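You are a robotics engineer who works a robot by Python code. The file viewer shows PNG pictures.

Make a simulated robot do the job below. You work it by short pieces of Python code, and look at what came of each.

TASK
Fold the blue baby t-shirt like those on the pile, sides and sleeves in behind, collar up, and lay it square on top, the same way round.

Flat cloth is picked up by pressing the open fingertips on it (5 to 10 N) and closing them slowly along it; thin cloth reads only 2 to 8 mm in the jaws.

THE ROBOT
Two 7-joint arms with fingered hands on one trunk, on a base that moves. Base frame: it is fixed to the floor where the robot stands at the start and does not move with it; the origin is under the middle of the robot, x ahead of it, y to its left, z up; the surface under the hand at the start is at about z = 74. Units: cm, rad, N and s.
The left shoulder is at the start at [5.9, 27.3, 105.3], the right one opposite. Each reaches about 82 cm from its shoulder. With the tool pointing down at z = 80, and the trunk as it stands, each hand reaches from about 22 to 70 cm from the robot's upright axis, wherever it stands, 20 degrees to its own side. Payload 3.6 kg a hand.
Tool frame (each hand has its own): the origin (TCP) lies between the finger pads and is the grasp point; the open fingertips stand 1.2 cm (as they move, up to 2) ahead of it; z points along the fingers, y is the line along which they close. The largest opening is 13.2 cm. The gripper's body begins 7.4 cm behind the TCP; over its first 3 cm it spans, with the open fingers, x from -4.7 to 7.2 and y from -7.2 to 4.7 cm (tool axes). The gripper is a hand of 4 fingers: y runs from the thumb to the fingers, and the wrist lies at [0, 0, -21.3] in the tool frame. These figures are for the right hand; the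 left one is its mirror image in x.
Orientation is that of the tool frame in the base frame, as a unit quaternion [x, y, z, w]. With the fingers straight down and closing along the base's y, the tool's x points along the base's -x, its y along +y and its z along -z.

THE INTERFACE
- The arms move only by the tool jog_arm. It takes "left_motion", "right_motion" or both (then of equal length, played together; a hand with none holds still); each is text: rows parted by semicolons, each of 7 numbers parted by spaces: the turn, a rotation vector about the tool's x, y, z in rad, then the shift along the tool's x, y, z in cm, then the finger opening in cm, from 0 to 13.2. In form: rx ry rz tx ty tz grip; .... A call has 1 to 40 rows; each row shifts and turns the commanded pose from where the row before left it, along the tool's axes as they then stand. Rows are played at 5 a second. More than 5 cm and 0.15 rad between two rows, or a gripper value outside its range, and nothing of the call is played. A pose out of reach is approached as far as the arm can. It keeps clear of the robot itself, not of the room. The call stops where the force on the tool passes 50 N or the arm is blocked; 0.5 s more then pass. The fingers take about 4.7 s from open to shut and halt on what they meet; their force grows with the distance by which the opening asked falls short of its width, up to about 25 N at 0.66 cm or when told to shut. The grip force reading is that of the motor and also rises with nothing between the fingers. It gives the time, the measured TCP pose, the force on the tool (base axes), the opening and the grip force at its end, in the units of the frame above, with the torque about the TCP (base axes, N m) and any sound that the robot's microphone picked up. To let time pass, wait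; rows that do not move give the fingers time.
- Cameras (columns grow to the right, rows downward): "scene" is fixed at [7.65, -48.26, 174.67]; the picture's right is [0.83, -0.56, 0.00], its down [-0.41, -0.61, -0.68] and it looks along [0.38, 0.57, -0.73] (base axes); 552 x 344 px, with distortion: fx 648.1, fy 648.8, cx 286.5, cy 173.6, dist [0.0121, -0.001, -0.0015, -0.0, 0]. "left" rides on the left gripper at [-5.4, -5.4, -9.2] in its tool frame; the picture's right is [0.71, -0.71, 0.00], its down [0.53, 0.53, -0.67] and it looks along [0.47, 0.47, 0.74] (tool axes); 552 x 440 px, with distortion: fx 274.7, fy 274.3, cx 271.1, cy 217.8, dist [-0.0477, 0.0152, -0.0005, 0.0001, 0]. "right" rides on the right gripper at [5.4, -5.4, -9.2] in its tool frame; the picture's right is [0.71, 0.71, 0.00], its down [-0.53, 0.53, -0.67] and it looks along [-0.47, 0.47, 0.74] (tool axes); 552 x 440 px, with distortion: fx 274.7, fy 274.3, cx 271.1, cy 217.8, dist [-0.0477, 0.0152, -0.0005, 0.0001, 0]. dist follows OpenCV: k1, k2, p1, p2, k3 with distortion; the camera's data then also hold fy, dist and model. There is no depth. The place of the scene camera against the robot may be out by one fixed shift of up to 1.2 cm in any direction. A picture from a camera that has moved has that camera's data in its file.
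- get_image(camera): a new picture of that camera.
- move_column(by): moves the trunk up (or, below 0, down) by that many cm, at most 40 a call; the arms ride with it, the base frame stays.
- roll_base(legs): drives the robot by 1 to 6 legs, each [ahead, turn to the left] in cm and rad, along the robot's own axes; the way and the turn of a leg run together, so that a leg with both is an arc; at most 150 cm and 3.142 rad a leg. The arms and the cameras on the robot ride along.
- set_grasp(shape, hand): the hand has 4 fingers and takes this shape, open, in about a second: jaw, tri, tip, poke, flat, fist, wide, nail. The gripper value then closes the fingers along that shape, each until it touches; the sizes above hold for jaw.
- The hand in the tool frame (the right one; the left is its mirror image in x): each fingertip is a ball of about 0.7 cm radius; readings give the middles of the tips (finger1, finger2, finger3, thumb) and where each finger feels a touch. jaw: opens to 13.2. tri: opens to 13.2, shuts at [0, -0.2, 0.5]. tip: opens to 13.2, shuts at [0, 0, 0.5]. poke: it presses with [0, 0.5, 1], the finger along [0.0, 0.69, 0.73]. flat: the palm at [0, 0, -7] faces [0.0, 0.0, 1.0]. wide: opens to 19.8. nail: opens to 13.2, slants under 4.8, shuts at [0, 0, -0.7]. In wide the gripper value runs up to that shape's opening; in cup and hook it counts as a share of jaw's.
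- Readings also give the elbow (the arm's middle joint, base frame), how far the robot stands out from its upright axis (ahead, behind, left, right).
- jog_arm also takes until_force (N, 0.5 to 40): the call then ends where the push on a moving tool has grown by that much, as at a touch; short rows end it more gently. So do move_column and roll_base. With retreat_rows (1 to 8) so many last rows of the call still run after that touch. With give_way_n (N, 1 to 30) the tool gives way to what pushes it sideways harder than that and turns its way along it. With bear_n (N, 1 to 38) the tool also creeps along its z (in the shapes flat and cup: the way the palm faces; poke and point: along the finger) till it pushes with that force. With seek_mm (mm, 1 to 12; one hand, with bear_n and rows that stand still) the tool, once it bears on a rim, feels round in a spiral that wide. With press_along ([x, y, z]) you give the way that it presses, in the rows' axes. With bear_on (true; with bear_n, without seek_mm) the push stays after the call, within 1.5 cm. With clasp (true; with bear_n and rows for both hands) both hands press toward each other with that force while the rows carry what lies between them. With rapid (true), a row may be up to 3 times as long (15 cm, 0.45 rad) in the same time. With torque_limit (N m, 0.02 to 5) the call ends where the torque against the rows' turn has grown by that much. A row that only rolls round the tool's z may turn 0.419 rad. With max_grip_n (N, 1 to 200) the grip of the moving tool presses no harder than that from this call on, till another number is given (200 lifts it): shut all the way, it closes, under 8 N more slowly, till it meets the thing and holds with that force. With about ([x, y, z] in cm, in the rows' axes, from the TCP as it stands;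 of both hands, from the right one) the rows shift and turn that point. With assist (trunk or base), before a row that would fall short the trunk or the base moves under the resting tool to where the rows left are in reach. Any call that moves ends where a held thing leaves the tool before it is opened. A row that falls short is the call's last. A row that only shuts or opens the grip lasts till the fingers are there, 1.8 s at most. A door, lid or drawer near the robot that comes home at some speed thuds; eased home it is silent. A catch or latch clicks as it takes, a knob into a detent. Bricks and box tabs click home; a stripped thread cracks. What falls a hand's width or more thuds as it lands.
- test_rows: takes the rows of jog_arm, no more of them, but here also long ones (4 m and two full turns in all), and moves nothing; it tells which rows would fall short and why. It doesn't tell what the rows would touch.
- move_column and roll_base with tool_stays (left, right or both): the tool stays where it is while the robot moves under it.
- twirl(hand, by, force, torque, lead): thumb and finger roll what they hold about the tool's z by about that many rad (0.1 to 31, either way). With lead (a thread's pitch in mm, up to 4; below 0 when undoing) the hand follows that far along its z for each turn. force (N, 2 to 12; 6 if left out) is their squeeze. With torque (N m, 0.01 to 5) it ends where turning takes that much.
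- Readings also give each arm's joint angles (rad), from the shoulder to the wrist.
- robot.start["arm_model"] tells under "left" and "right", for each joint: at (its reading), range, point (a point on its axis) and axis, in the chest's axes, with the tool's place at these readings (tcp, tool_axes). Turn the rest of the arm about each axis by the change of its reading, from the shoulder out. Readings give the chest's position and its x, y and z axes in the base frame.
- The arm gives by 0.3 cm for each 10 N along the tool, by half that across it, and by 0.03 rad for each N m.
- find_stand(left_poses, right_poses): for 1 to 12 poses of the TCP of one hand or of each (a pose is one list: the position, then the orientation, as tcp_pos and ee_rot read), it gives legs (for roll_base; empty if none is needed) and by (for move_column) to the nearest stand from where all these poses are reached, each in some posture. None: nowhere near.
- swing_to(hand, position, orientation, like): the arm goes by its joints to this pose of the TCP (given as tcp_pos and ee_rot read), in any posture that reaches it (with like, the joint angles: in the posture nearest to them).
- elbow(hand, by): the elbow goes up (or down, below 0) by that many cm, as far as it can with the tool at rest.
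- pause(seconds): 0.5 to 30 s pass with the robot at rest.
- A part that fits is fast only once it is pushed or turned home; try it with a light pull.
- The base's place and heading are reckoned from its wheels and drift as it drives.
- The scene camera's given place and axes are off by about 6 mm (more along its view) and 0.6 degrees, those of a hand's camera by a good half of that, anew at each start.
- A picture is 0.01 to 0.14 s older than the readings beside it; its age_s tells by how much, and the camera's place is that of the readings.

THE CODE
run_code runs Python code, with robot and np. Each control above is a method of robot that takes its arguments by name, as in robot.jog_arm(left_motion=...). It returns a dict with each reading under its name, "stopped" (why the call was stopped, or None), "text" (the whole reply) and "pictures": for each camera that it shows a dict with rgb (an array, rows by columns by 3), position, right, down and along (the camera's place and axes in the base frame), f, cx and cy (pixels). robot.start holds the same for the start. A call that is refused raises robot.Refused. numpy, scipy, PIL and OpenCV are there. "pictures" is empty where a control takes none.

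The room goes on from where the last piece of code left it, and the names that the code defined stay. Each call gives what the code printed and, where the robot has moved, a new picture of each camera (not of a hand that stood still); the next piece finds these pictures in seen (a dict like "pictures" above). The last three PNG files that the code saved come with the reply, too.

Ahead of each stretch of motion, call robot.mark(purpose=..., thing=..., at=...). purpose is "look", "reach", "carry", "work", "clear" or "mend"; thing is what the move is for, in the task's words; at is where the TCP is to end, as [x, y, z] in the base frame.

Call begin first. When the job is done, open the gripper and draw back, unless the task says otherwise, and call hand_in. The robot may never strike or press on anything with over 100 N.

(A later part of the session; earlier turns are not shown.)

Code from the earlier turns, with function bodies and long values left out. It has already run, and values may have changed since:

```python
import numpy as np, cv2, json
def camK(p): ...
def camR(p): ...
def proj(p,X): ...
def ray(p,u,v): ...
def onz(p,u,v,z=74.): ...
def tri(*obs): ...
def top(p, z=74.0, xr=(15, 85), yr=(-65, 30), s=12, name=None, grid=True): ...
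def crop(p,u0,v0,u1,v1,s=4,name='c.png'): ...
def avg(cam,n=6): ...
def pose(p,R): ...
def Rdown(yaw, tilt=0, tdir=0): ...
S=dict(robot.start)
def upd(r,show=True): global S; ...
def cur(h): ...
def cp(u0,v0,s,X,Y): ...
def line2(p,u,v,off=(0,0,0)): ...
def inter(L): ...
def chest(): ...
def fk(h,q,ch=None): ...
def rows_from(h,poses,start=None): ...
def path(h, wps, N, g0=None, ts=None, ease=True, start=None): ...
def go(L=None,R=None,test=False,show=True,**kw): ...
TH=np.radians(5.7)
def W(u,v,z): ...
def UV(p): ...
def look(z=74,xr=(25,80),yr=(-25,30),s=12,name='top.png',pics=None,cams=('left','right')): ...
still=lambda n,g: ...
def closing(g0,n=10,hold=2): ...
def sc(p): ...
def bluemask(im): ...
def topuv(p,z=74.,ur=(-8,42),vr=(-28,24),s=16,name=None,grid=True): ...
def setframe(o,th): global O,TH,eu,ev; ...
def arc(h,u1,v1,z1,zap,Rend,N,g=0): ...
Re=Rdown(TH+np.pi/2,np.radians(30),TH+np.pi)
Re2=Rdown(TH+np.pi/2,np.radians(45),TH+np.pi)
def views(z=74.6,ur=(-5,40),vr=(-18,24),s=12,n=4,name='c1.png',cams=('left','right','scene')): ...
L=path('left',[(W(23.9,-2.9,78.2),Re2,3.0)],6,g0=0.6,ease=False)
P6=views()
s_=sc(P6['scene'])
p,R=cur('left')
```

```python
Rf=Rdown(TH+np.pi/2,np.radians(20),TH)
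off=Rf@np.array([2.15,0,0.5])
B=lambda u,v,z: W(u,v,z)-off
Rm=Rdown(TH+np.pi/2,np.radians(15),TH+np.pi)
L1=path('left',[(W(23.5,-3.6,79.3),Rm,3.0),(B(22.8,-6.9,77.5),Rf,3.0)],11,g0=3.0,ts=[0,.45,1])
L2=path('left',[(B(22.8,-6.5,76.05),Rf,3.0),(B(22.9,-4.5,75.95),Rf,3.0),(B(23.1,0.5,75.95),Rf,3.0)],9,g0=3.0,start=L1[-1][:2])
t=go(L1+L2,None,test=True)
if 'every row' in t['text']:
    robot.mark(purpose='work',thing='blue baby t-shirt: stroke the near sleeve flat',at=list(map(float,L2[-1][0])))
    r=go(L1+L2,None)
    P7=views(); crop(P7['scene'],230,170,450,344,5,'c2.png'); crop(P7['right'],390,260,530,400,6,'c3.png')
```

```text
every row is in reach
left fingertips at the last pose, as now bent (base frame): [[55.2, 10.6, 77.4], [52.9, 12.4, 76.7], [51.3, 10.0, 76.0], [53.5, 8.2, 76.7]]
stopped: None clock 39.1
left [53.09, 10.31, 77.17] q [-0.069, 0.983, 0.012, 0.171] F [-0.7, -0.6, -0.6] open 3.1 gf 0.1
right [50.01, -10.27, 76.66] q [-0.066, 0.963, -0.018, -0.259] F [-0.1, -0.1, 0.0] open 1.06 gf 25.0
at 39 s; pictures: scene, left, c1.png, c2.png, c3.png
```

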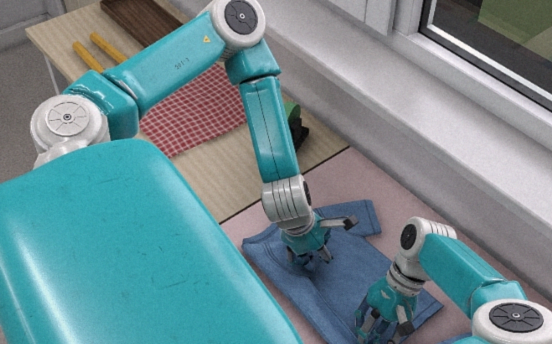

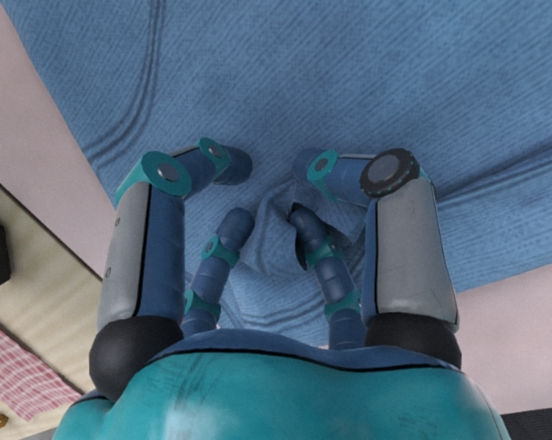

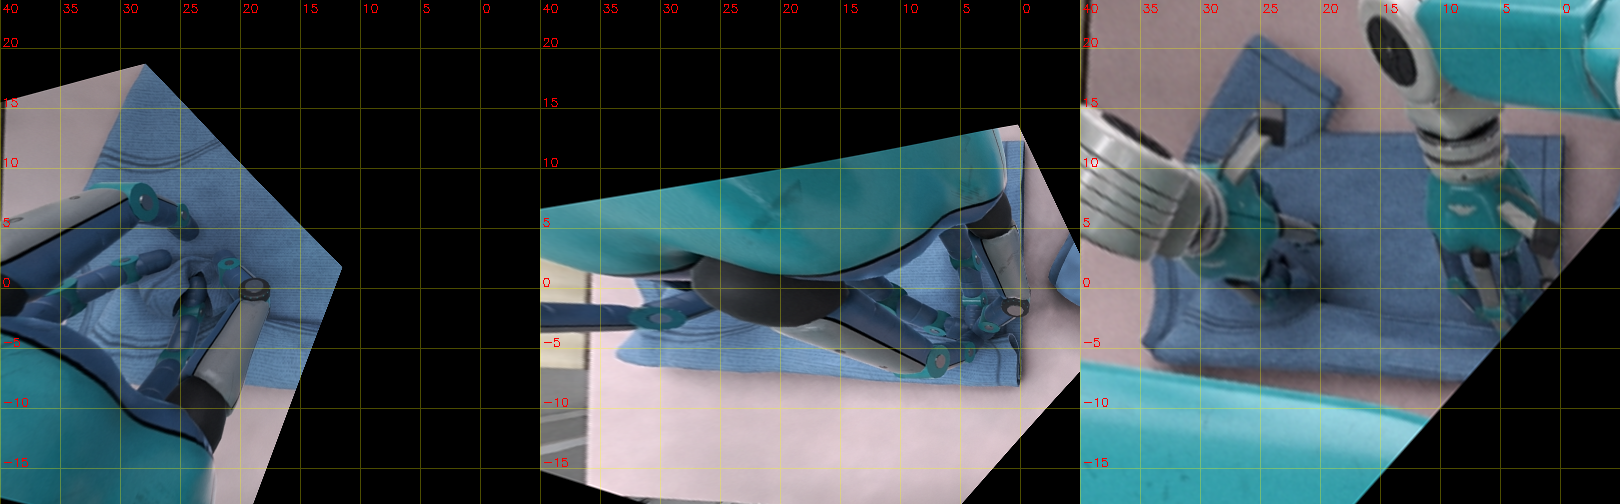

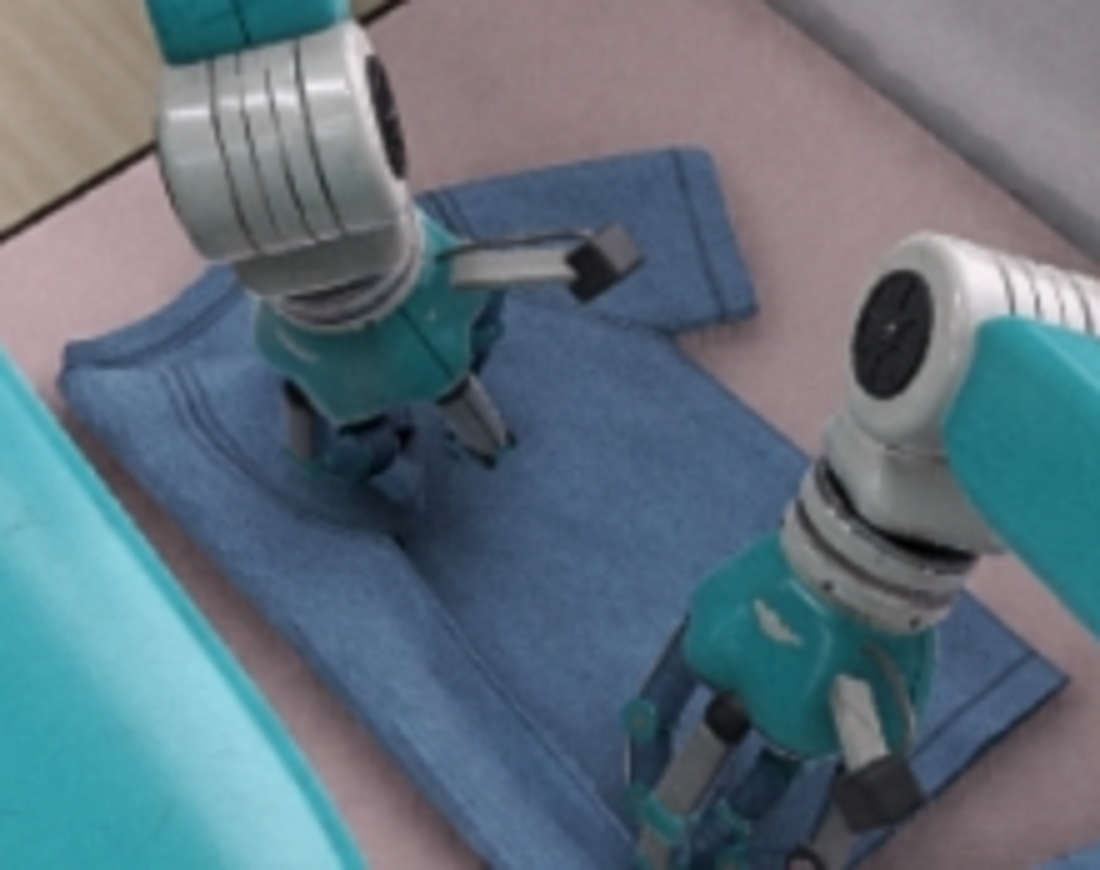

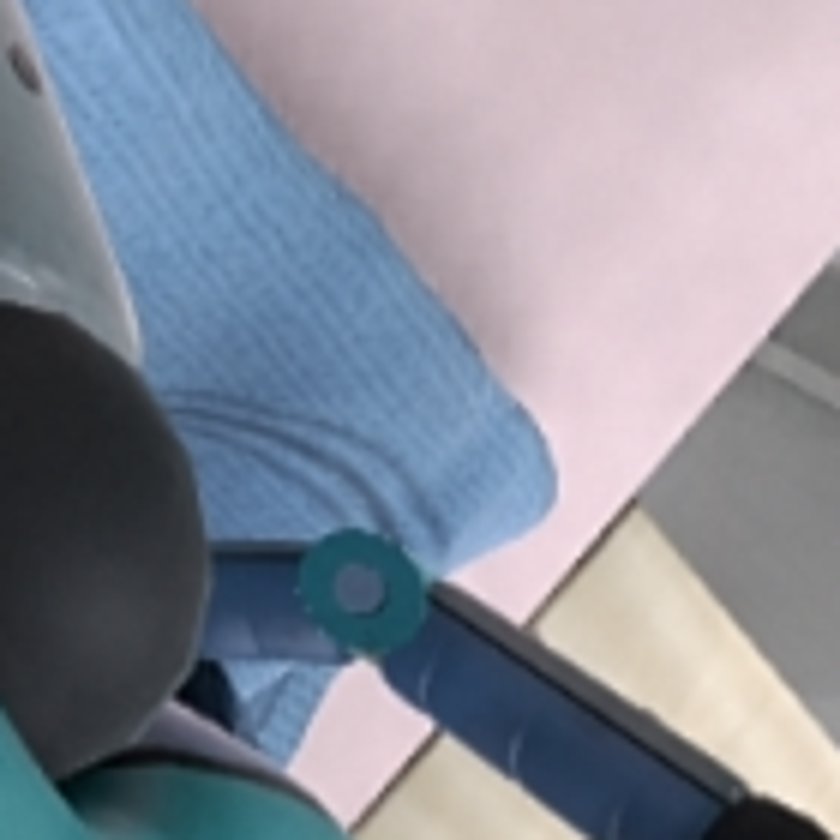

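```python
L=path('left',[(B(23.1,2.2,76.9),Rf,3.0),(B(23.1,4.2,77.2),Rf,3.0)],5,g0=3.0)
robot.mark(purpose='work',thing='blue baby t-shirt: stroke the near sleeve flat',at=list(map(float,L[-1][0])))
r=go(L,None)
P7=views(); crop(P7['scene'],230,170,450,344,5,'c2.png')
```

```text
stopped: None clock 40.4
left [56.73, 10.68, 78.48] q [-0.069, 0.983, 0.011, 0.172] F [-0.9, -0.1, -0.7] open 3.12 gf 0.1
right [50.02, -10.27, 76.65] q [-0.066, 0.963, -0.018, -0.259] F [0.0, 0.0, -0.1] open 1.06 gf 24.6
at 41 s; pictures: scene, left, c1.png, c2.png
```

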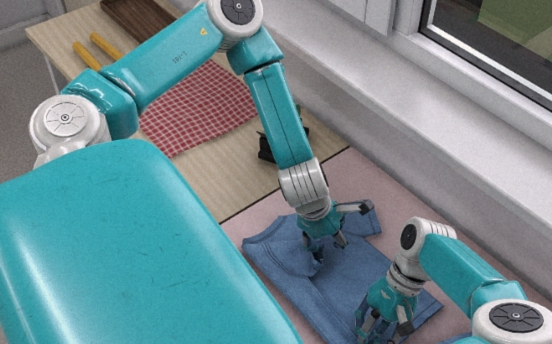

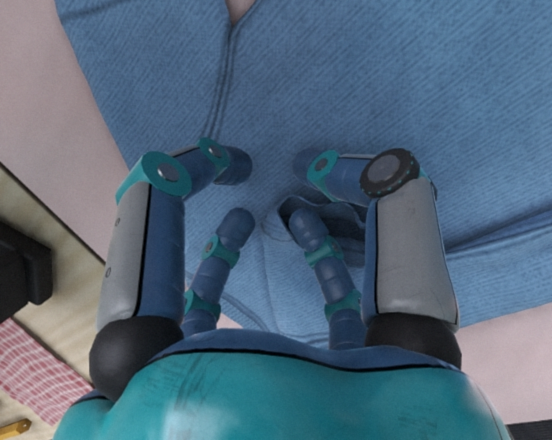

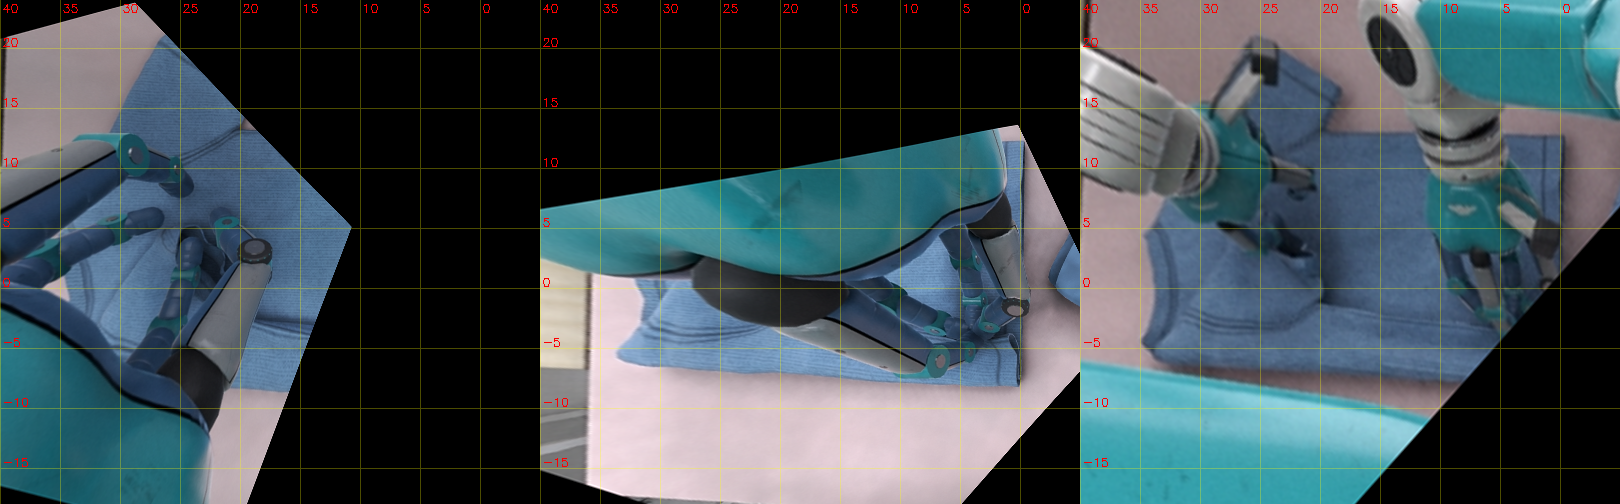

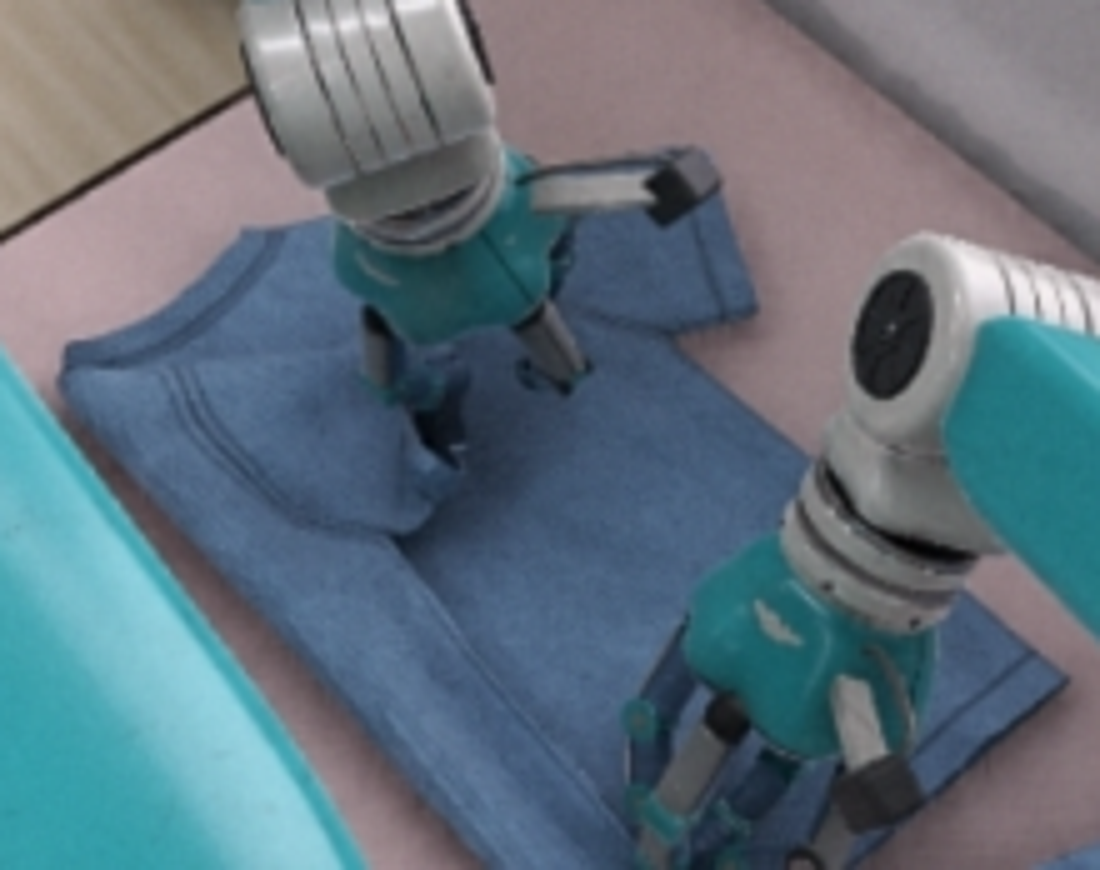

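```python
R0=Rdown(TH+np.pi/2)
L=path('left',[(B(23.1,6.0,76.5),Rf,3.0),(B(23.1,8.5,76.4),Rf,3.0),(W(23.3,14.5,78.6),Rdown(TH+np.pi/2,np.radians(12),TH),3.0)],10,g0=3.0)
Rm=Rdown(TH+np.pi/2,np.radians(12),TH+np.pi)
R_=path('right',[(W(3.2,-3.4,76.9),Re,2.0),(W(3.0,-3.4,77.2),Rm,3.0)],10,g0=0.5,ts=[0,.5,1],ease=False)
t=go(L,R_,test=True)
if 'every row' in t['text']:
    robot.mark(purpose='clear',thing='blue baby t-shirt: let the near side go',at=list(map(float,L[-1][0])))
    r=go(L,R_)
    P8=views(); crop(P8['scene'],230,170,450,344,5,'c2.png')
```

```text
every row is in reach
left fingertips at the last pose, as now bent (base frame): [[67.2, 12.4, 78.6], [64.9, 14.3, 78.1], [63.0, 11.8, 77.7], [65.5, 9.9, 78.1]]
right fingertips at the last pose, as now bent (base frame): [[49.4, -10.5, 77.0], [50.0, -9.8, 77.0], [50.5, -10.4, 77.0], [50.2, -11.0, 77.0]]
stopped: None clock 43.0
left [65.09, 12.07, 78.59] q [-0.067, 0.992, 0.009, 0.107] F [-0.5, 0.3, -0.3] open 3.12 gf 0.0
right [50.18, -10.49, 77.17] q [-0.069, 0.992, -0.007, -0.103] F [0.0, -0.1, -0.1] open 2.93 gf 0.0
at 43 s; pictures: scene, right, left, c1.png, c2.png
```

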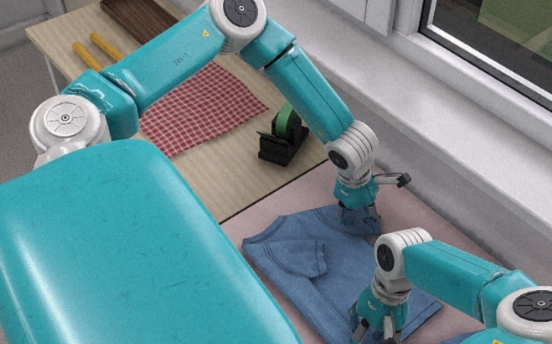

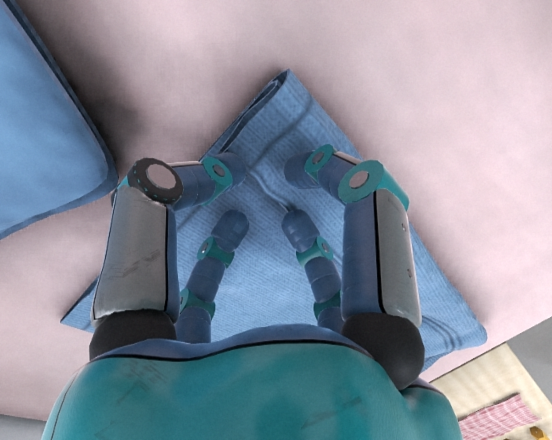

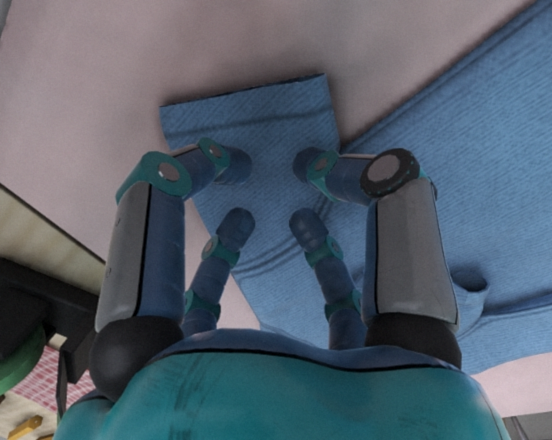

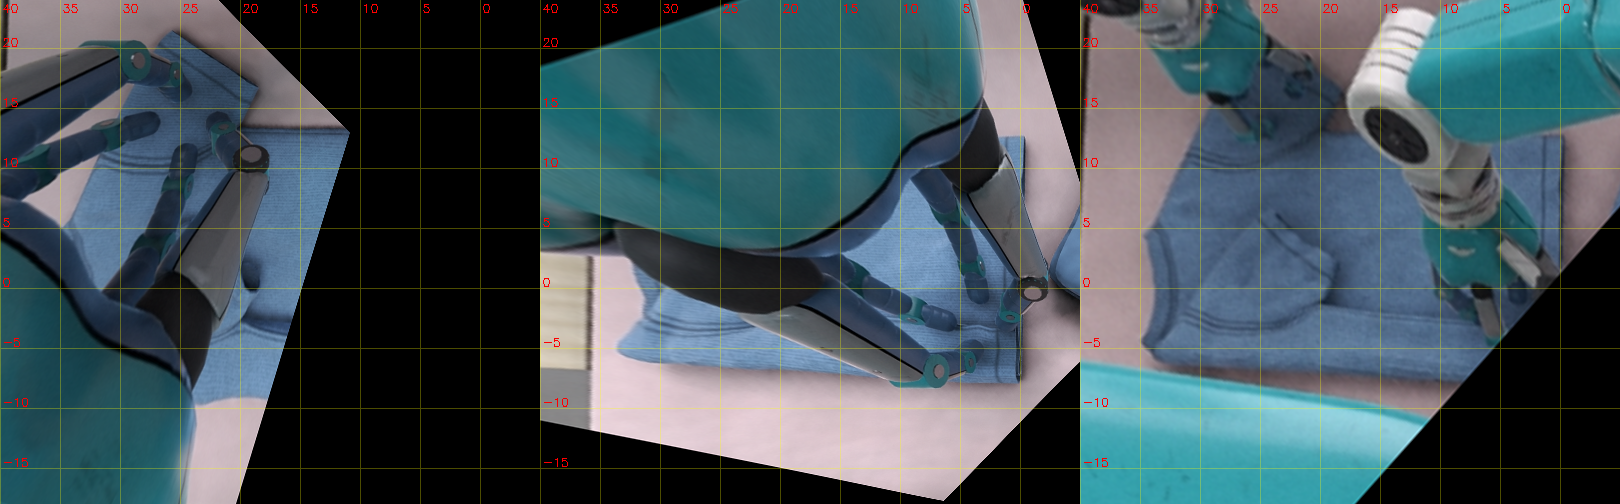

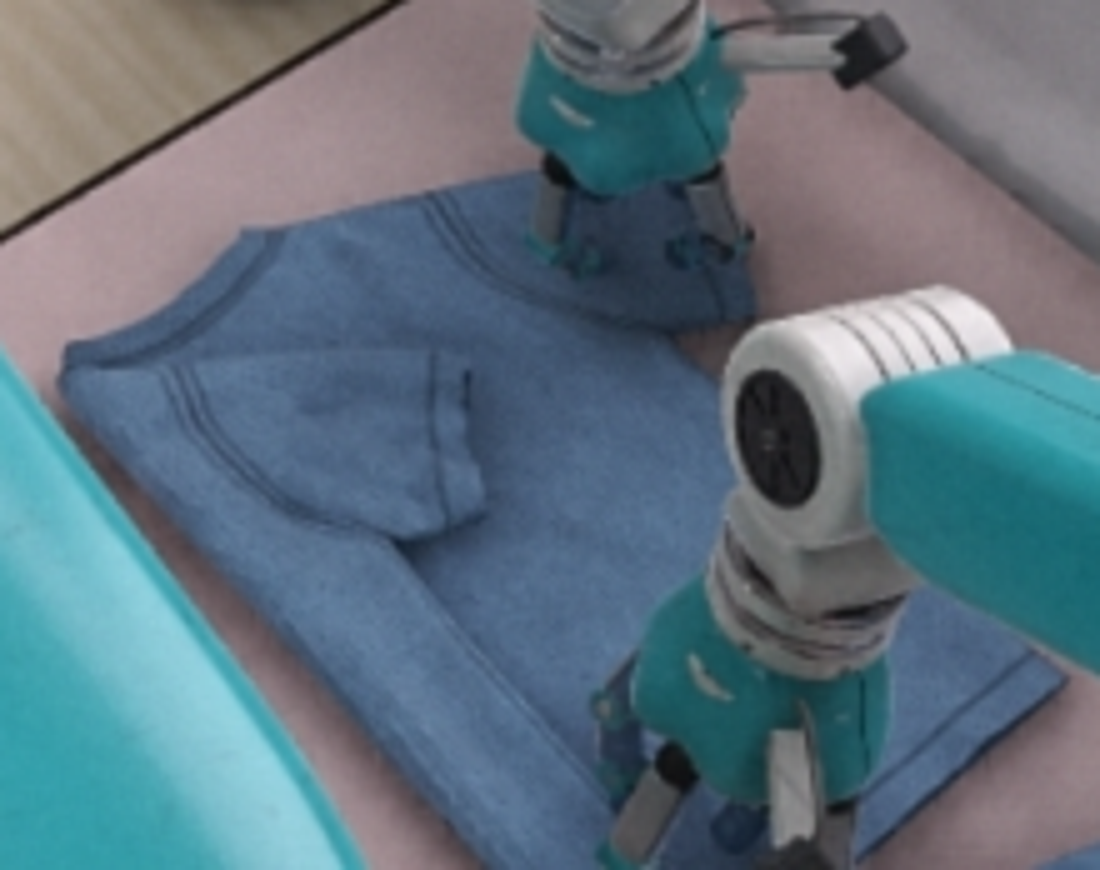

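```python
pL=W(23.2,17.2,76.3); pR=W(3.0,11.1,76.3)
L=path('left',[(W(23.2,16.8,78.0),R0,3.0),(pL,R0,3.0)],11,g0=3.0,ts=[0,.65,1])
R_=path('right',[(W(3.0,0,78.6),Rm,3.0),(W(3.0,9.5,78.2),R0,3.0),(pR,R0,3.0)],11,g0=3.0)
t=go(L,R_,test=True)
if 'every row' in t['text']:
    robot.mark(purpose='reach',thing='blue baby t-shirt: far sleeve and hem corner',at=list(map(float,W(23.2,17.2,75.5))))
    r=go(L,R_)
    P9=views()
```

```text
every row is in reach
left fingertips at the last pose, as now bent (base frame): [[69.9, 12.7, 75.8], [67.5, 14.6, 75.8], [65.6, 12.1, 75.8], [68.1, 10.2, 75.8]]
right fingertips at the last pose, as now bent (base frame): [[62.3, -8.6, 75.8], [64.1, -6.3, 75.7], [66.6, -8.0, 75.7], [64.7, -10.4, 75.7]]
stopped: None clock 45.6
left [67.83, 12.42, 76.28] q [-0.068, 0.998, -0.004, 0.0] F [-0.1, 0.0, 0.2] open 3.12 gf 0.0
right [64.44, -8.31, 76.26] q [-0.072, 0.997, 0.001, -0.004] F [0.1, 0.0, -0.4] open 2.93 gf 0.1
at 46 s; pictures: scene, right, left, c1.png
```

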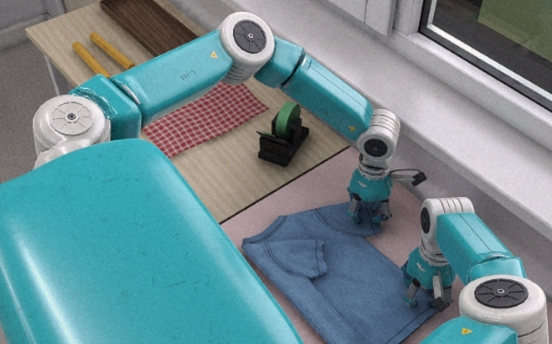

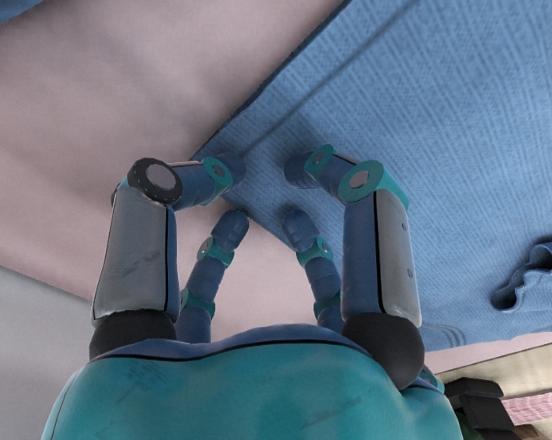

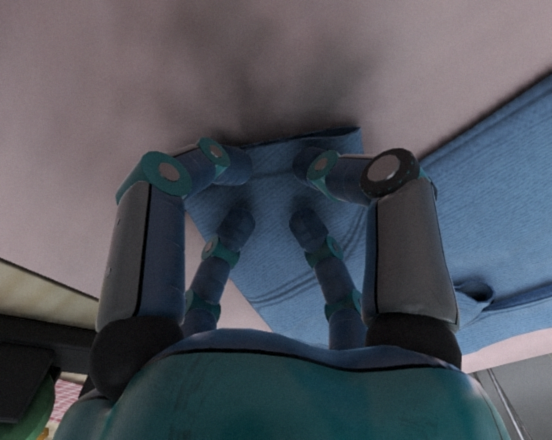

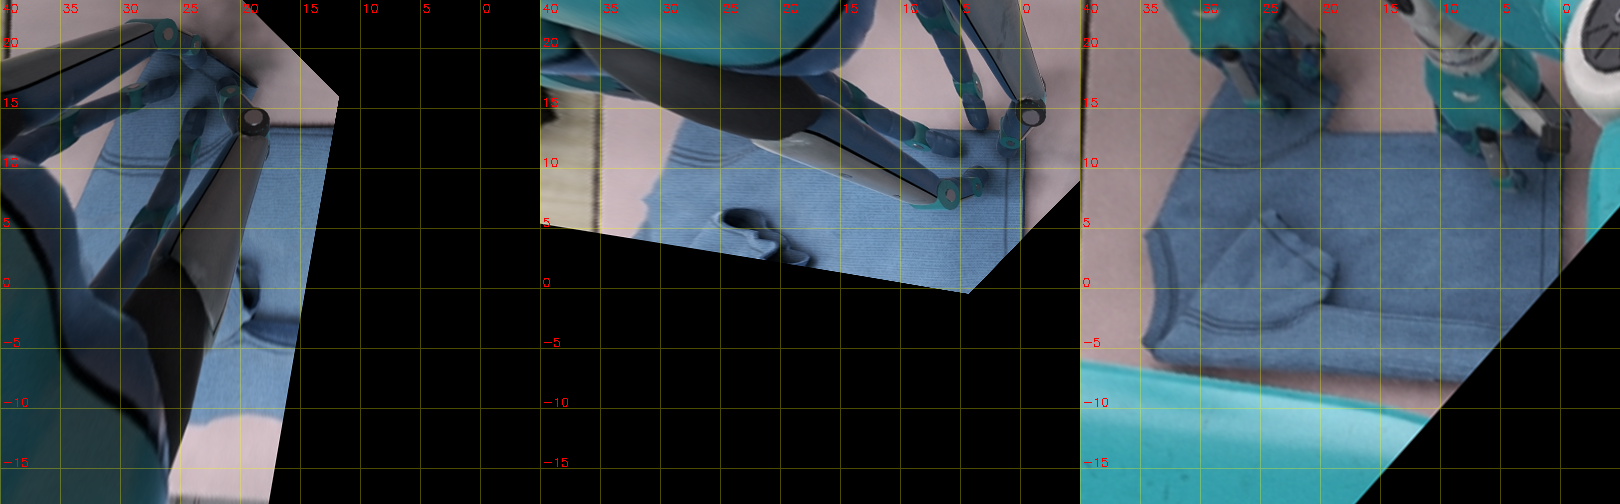

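```python
robot.mark(purpose='work',thing='blue baby t-shirt: pinch the far side',at=list(map(float,W(23.2,17.2,75.3))))
r=go(still(5,3.0),still(5,3.0),bear_n=6)
r=go(closing(3.0,8,1),closing(3.0,8,1),bear_n=6); print(S['left_fingertips'],S['right_fingertips'])
P10=views()
```

```text
stopped: None clock 47.2
left [67.87, 12.37, 75.73] q [-0.067, 0.998, -0.003, 0.0] F [-0.3, -0.2, 7.0] open 2.85 gf 0.0
right [64.43, -8.36, 75.65] q [-0.071, 0.998, 0.0, -0.002] F [-0.4, -0.9, 7.3] open 3.08 gf 0.0
stopped: None clock 50.4
left [67.82, 12.42, 75.34] q [-0.067, 0.998, -0.003, -0.001] F [-0.4, -0.1, 5.0] open 1.82 gf 25.1
right [64.47, -8.36, 75.28] q [-0.071, 0.998, 0.001, -0.001] F [0.3, 0.5, 7.2] open 1.75 gf 25.0
[[-0.78, 0.05, 0.18], [-0.01, 0.75, 0.15], [0.72, 0.0, 0.11], [0.06, -0.86, 0.24]] [[0.77, 0.0, 0.19], [-0.03, 0.8, 0.1], [-0.71, 0.04, 0.1], [0.04, -0.79, 0.07]]
at 50 s; pictures: scene, right, left, c1.png
```

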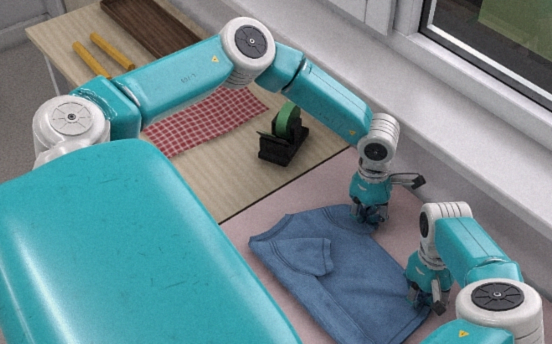

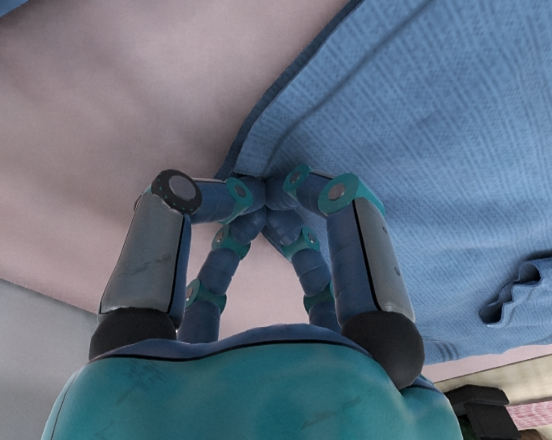

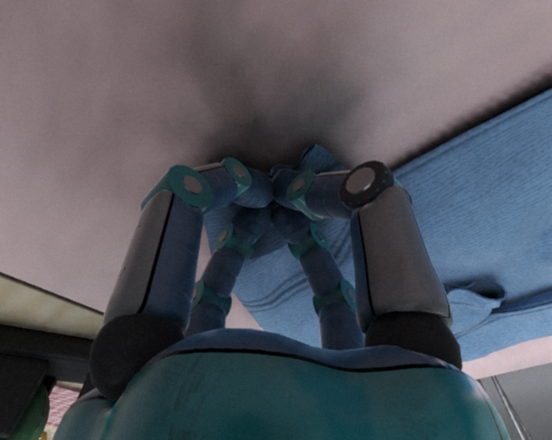

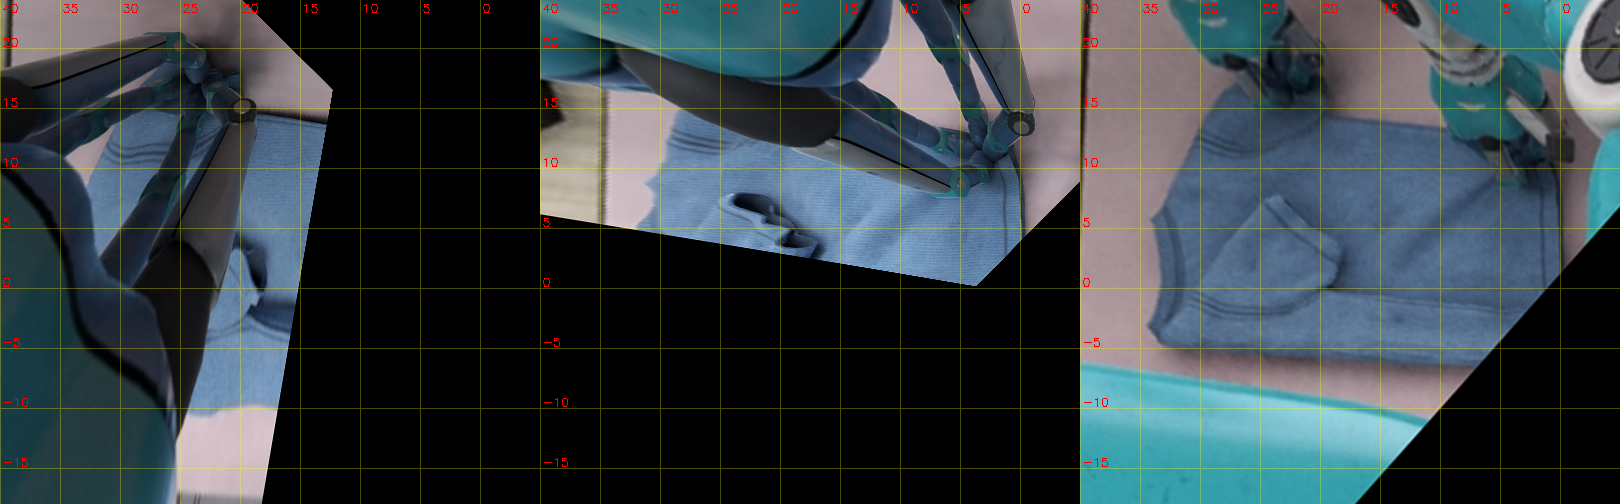

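```python
RL=Rdown(TH+np.pi/2,np.radians(72),TH); RR=Rdown(TH+np.pi/2,np.radians(28),TH)
L=arc('left',23.0,5.6,80.2,82.0,RL,16); R_=arc('right',3.0,5.0,76.9,78.5,RR,16)
print(np.array([UV(x[0]) for x in L])[:,1:].T)
t=go(L,R_,test=True)
if 'every row' in t['text']:
    robot.mark(purpose='work',thing='blue baby t-shirt: fold the far side and sleeve in',at=list(map(float,L[-1][0])))
    r=go(L,R_)
    P11=views(); crop(P11['scene'],230,170,450,344,5,'c2.png')
```

```text
[[17.06 16.76 16.3  15.67 14.84 13.83 12.67 11.43 10.18  9.02  8.01  7.18
   6.55  6.09  5.79  5.6 ]
 [75.9  76.62 77.49 78.47 79.49 80.49 81.35 82.   82.39 82.49 82.35 82.01
  81.56 81.07 80.6  80.2 ]]
every row is in reach
left fingertips at the last pose, as now bent (base frame): [[56.6, 10.6, 80.6], [56.3, 11.4, 79.8], [56.1, 10.5, 79.2], [56.6, 9.7, 79.8]]
right fingertips at the last pose, as now bent (base frame): [[57.8, -9.4, 76.1], [58.3, -8.5, 76.5], [59.1, -9.2, 76.8], [58.6, -10.1, 76.5]]
stopped: None clock 54.0
left [56.29, 10.55, 79.94] q [-0.058, 0.807, 0.042, 0.586] F [-1.3, -1.8, -1.8] open 1.81 gf 24.7
right [58.43, -9.26, 76.61] q [-0.068, 0.969, 0.013, 0.238] F [0.3, -0.1, 0.1] open 1.69 gf 25.3
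at 54 s; pictures: scene, right, left, c1.png, c2.png
```

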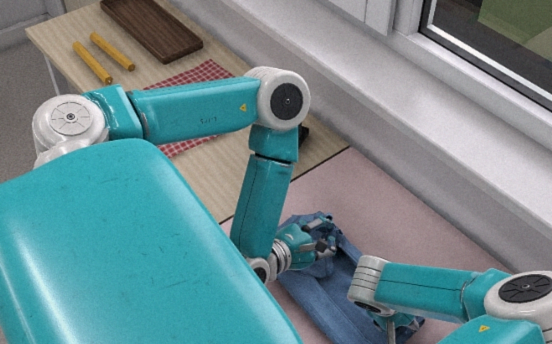

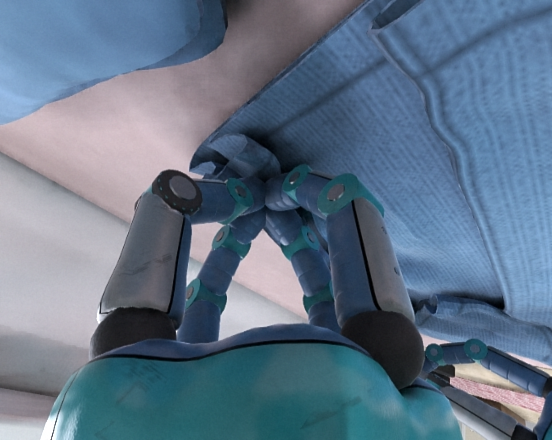

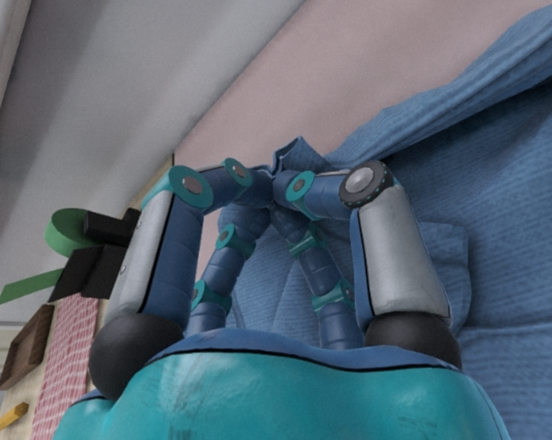

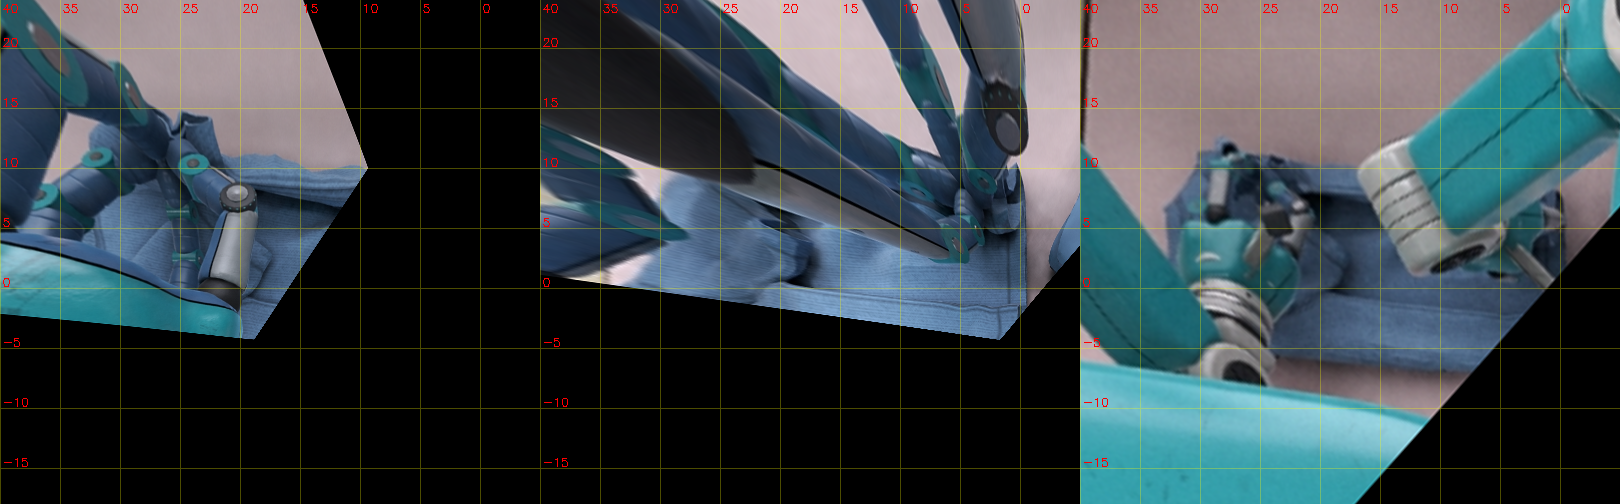

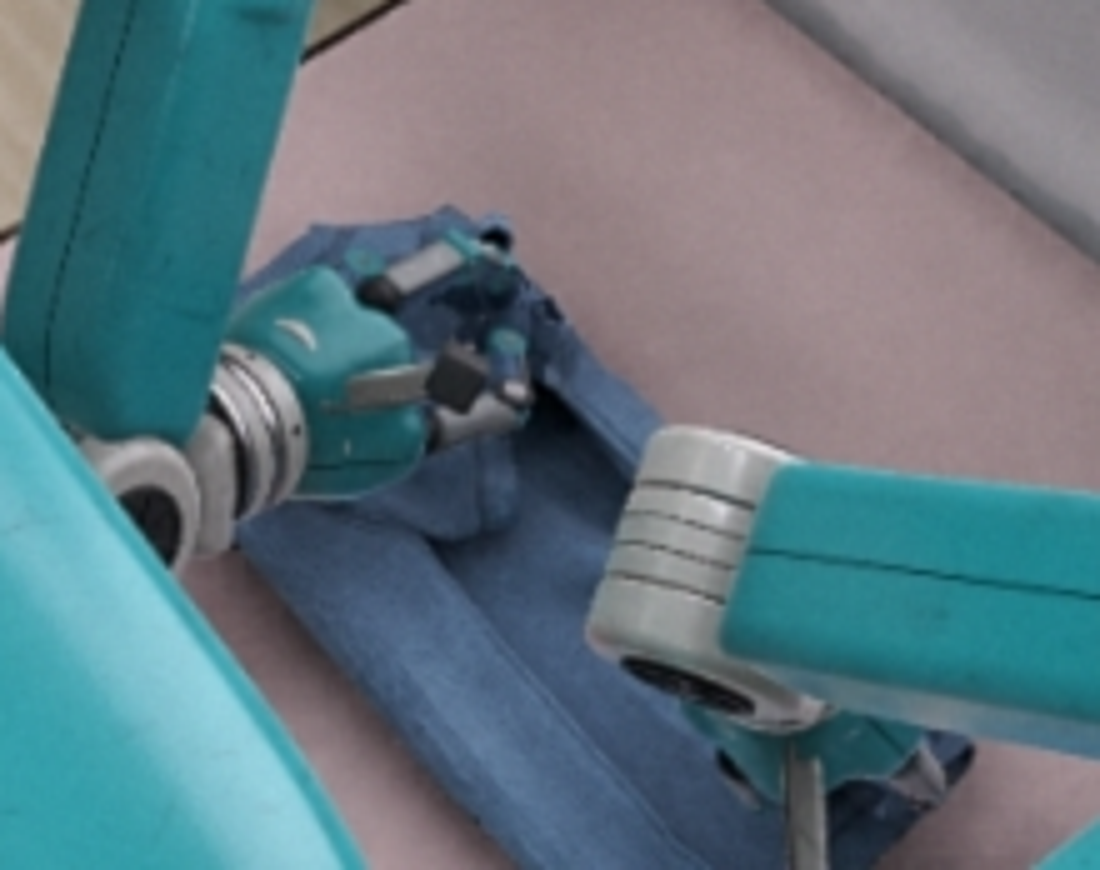

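```python
L=path('left',[(W(23.0,3.9,80.0),RL,0)],4,g0=0); R_=path('right',[(W(3.0,3.7,76.7),RR,0)],4,g0=0)
robot.mark(purpose='work',thing='blue baby t-shirt: fold the far side and sleeve in',at=list(map(float,L[-1][0])))
r=go(L,R_)
P11=views(); crop(P11['scene'],230,170,450,344,5,'c2.png')
```

```text
stopped: None clock 55.3
left [54.62, 10.38, 79.91] q [-0.057, 0.808, 0.042, 0.585] F [-1.3, -1.3, -1.5] open 1.81 gf 25.0
right [57.18, -9.51, 76.7] q [-0.066, 0.967, 0.021, 0.244] F [0.3, 0.1, -0.1] open 1.69 gf 25.1
at 55 s; pictures: scene, right, left, c1.png, c2.png
```

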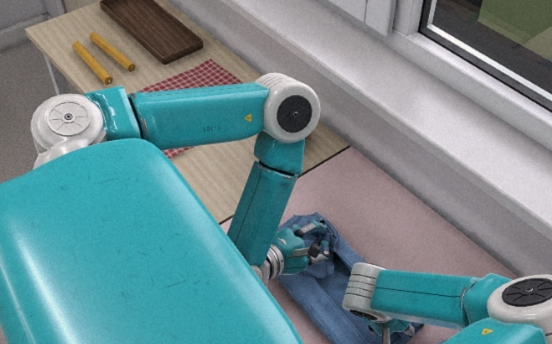

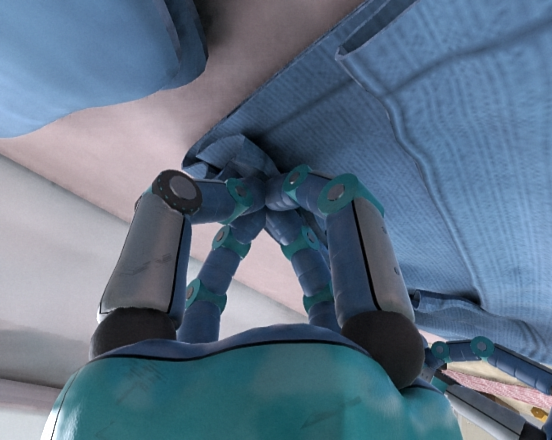

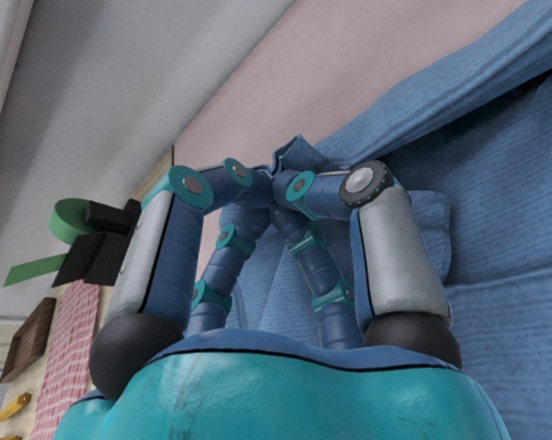

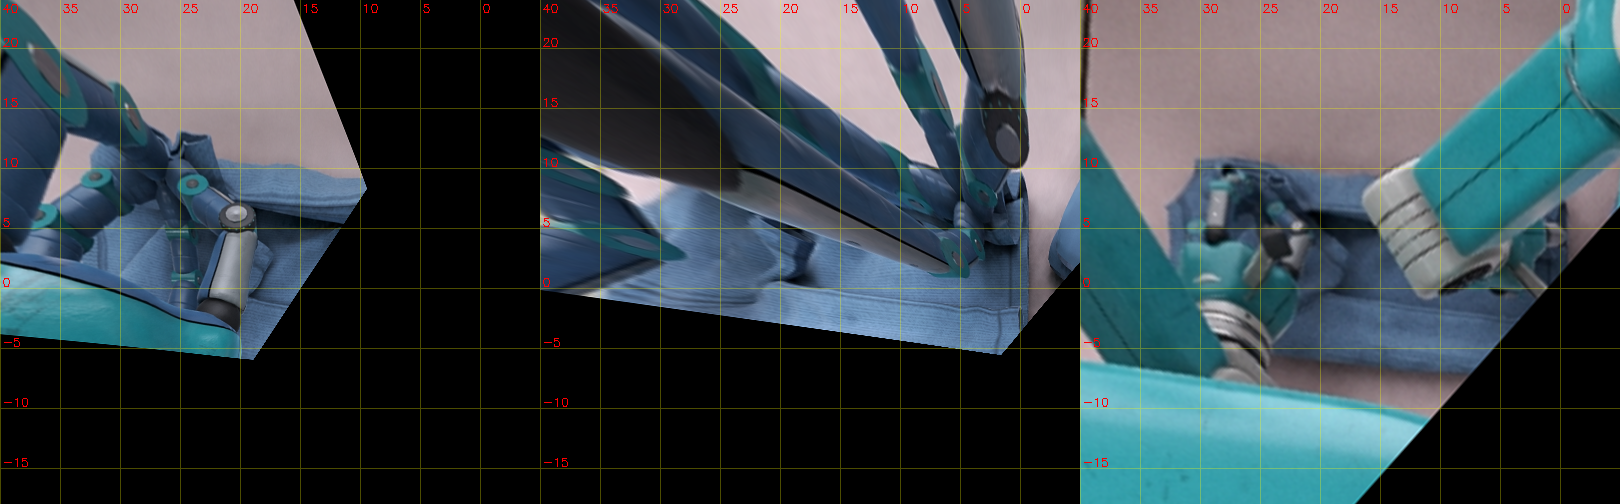

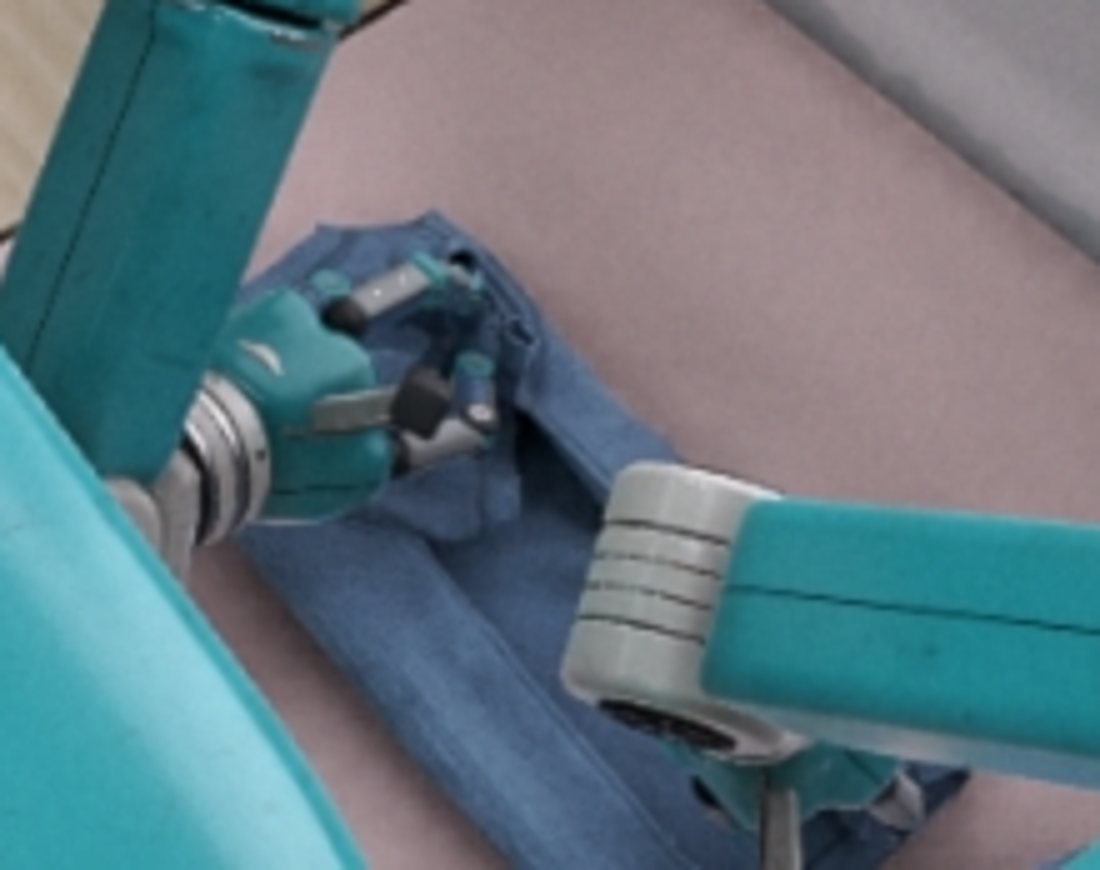

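```python
crop(P11['left'],170,110,400,330,4,'c1.png')
s_=sc(P11['scene'])
for z in (75,76,77,78):
    print(z,'scene corner',UV(onz(s_,*cp(230,170,5,432,211),z)),'edge',UV(onz(s_,*cp(230,170,5,600,378),z)),'left corner',UV(onz(P11['left'],221,210,z)),'edge',UV(onz(P11['left'],380,100,z)))
```

```text
75 scene corner [30.07 10.35 75.  ] edge [19.83  9.46 75.  ] left corner [31.45 11.44 75.  ] edge [16.98  9.7  75.  ]
76 scene corner [29.49  9.75 76.  ] edge [19.35  8.87 76.  ] left corner [30.38 10.31 76.  ] edge [17.02  8.71 76.  ]
77 scene corner [28.91  9.16 77.  ] edge [18.88  8.29 77.  ] left corner [29.3   9.19 77.  ] edge [17.06  7.71 77.  ]
78 scene corner [28.33  8.56 78.  ] edge [18.4  7.7 78. ] left corner [28.23  8.06 78.  ] edge [17.11  6.72 78.  ]
at 55 s; pictures: c1.png
```

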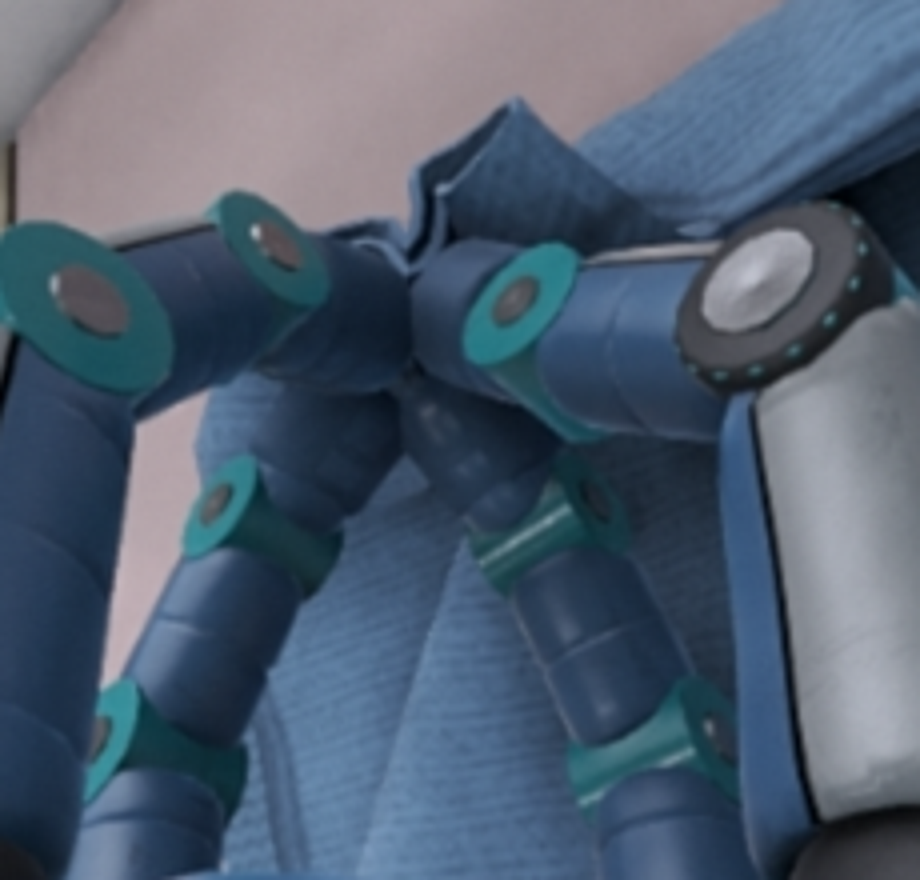

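```python
L=path('left',[(W(23.2,1.9,79.9),RL,0)],4,g0=0)
robot.mark(purpose='work',thing='blue baby t-shirt: fold the far sleeve in',at=list(map(float,L[-1][0])))
t=go(L+[(W(23.2,0.5,80.9),RL,3.0)],None,test=True)
r=go(L,None)
P12=views(); crop(P12['scene'],230,170,450,344,5,'c2.png')
```

```text
every row is in reach
left fingertips at the last pose, as now bent (base frame): [[51.5, 10.1, 81.6], [51.3, 10.9, 80.8], [51.1, 10.1, 80.2], [51.5, 9.2, 80.8]]
stopped: None clock 56.7
left [52.64, 10.28, 79.89] q [-0.055, 0.806, 0.041, 0.588] F [-1.7, -1.2, -1.8] open 1.81 gf 25.2
right [57.16, -9.51, 76.7] q [-0.066, 0.967, 0.02, 0.244] F [0.4, 0.1, -0.1] open 1.69 gf 25.2
at 57 s; pictures: scene, left, c1.png, c2.png
```

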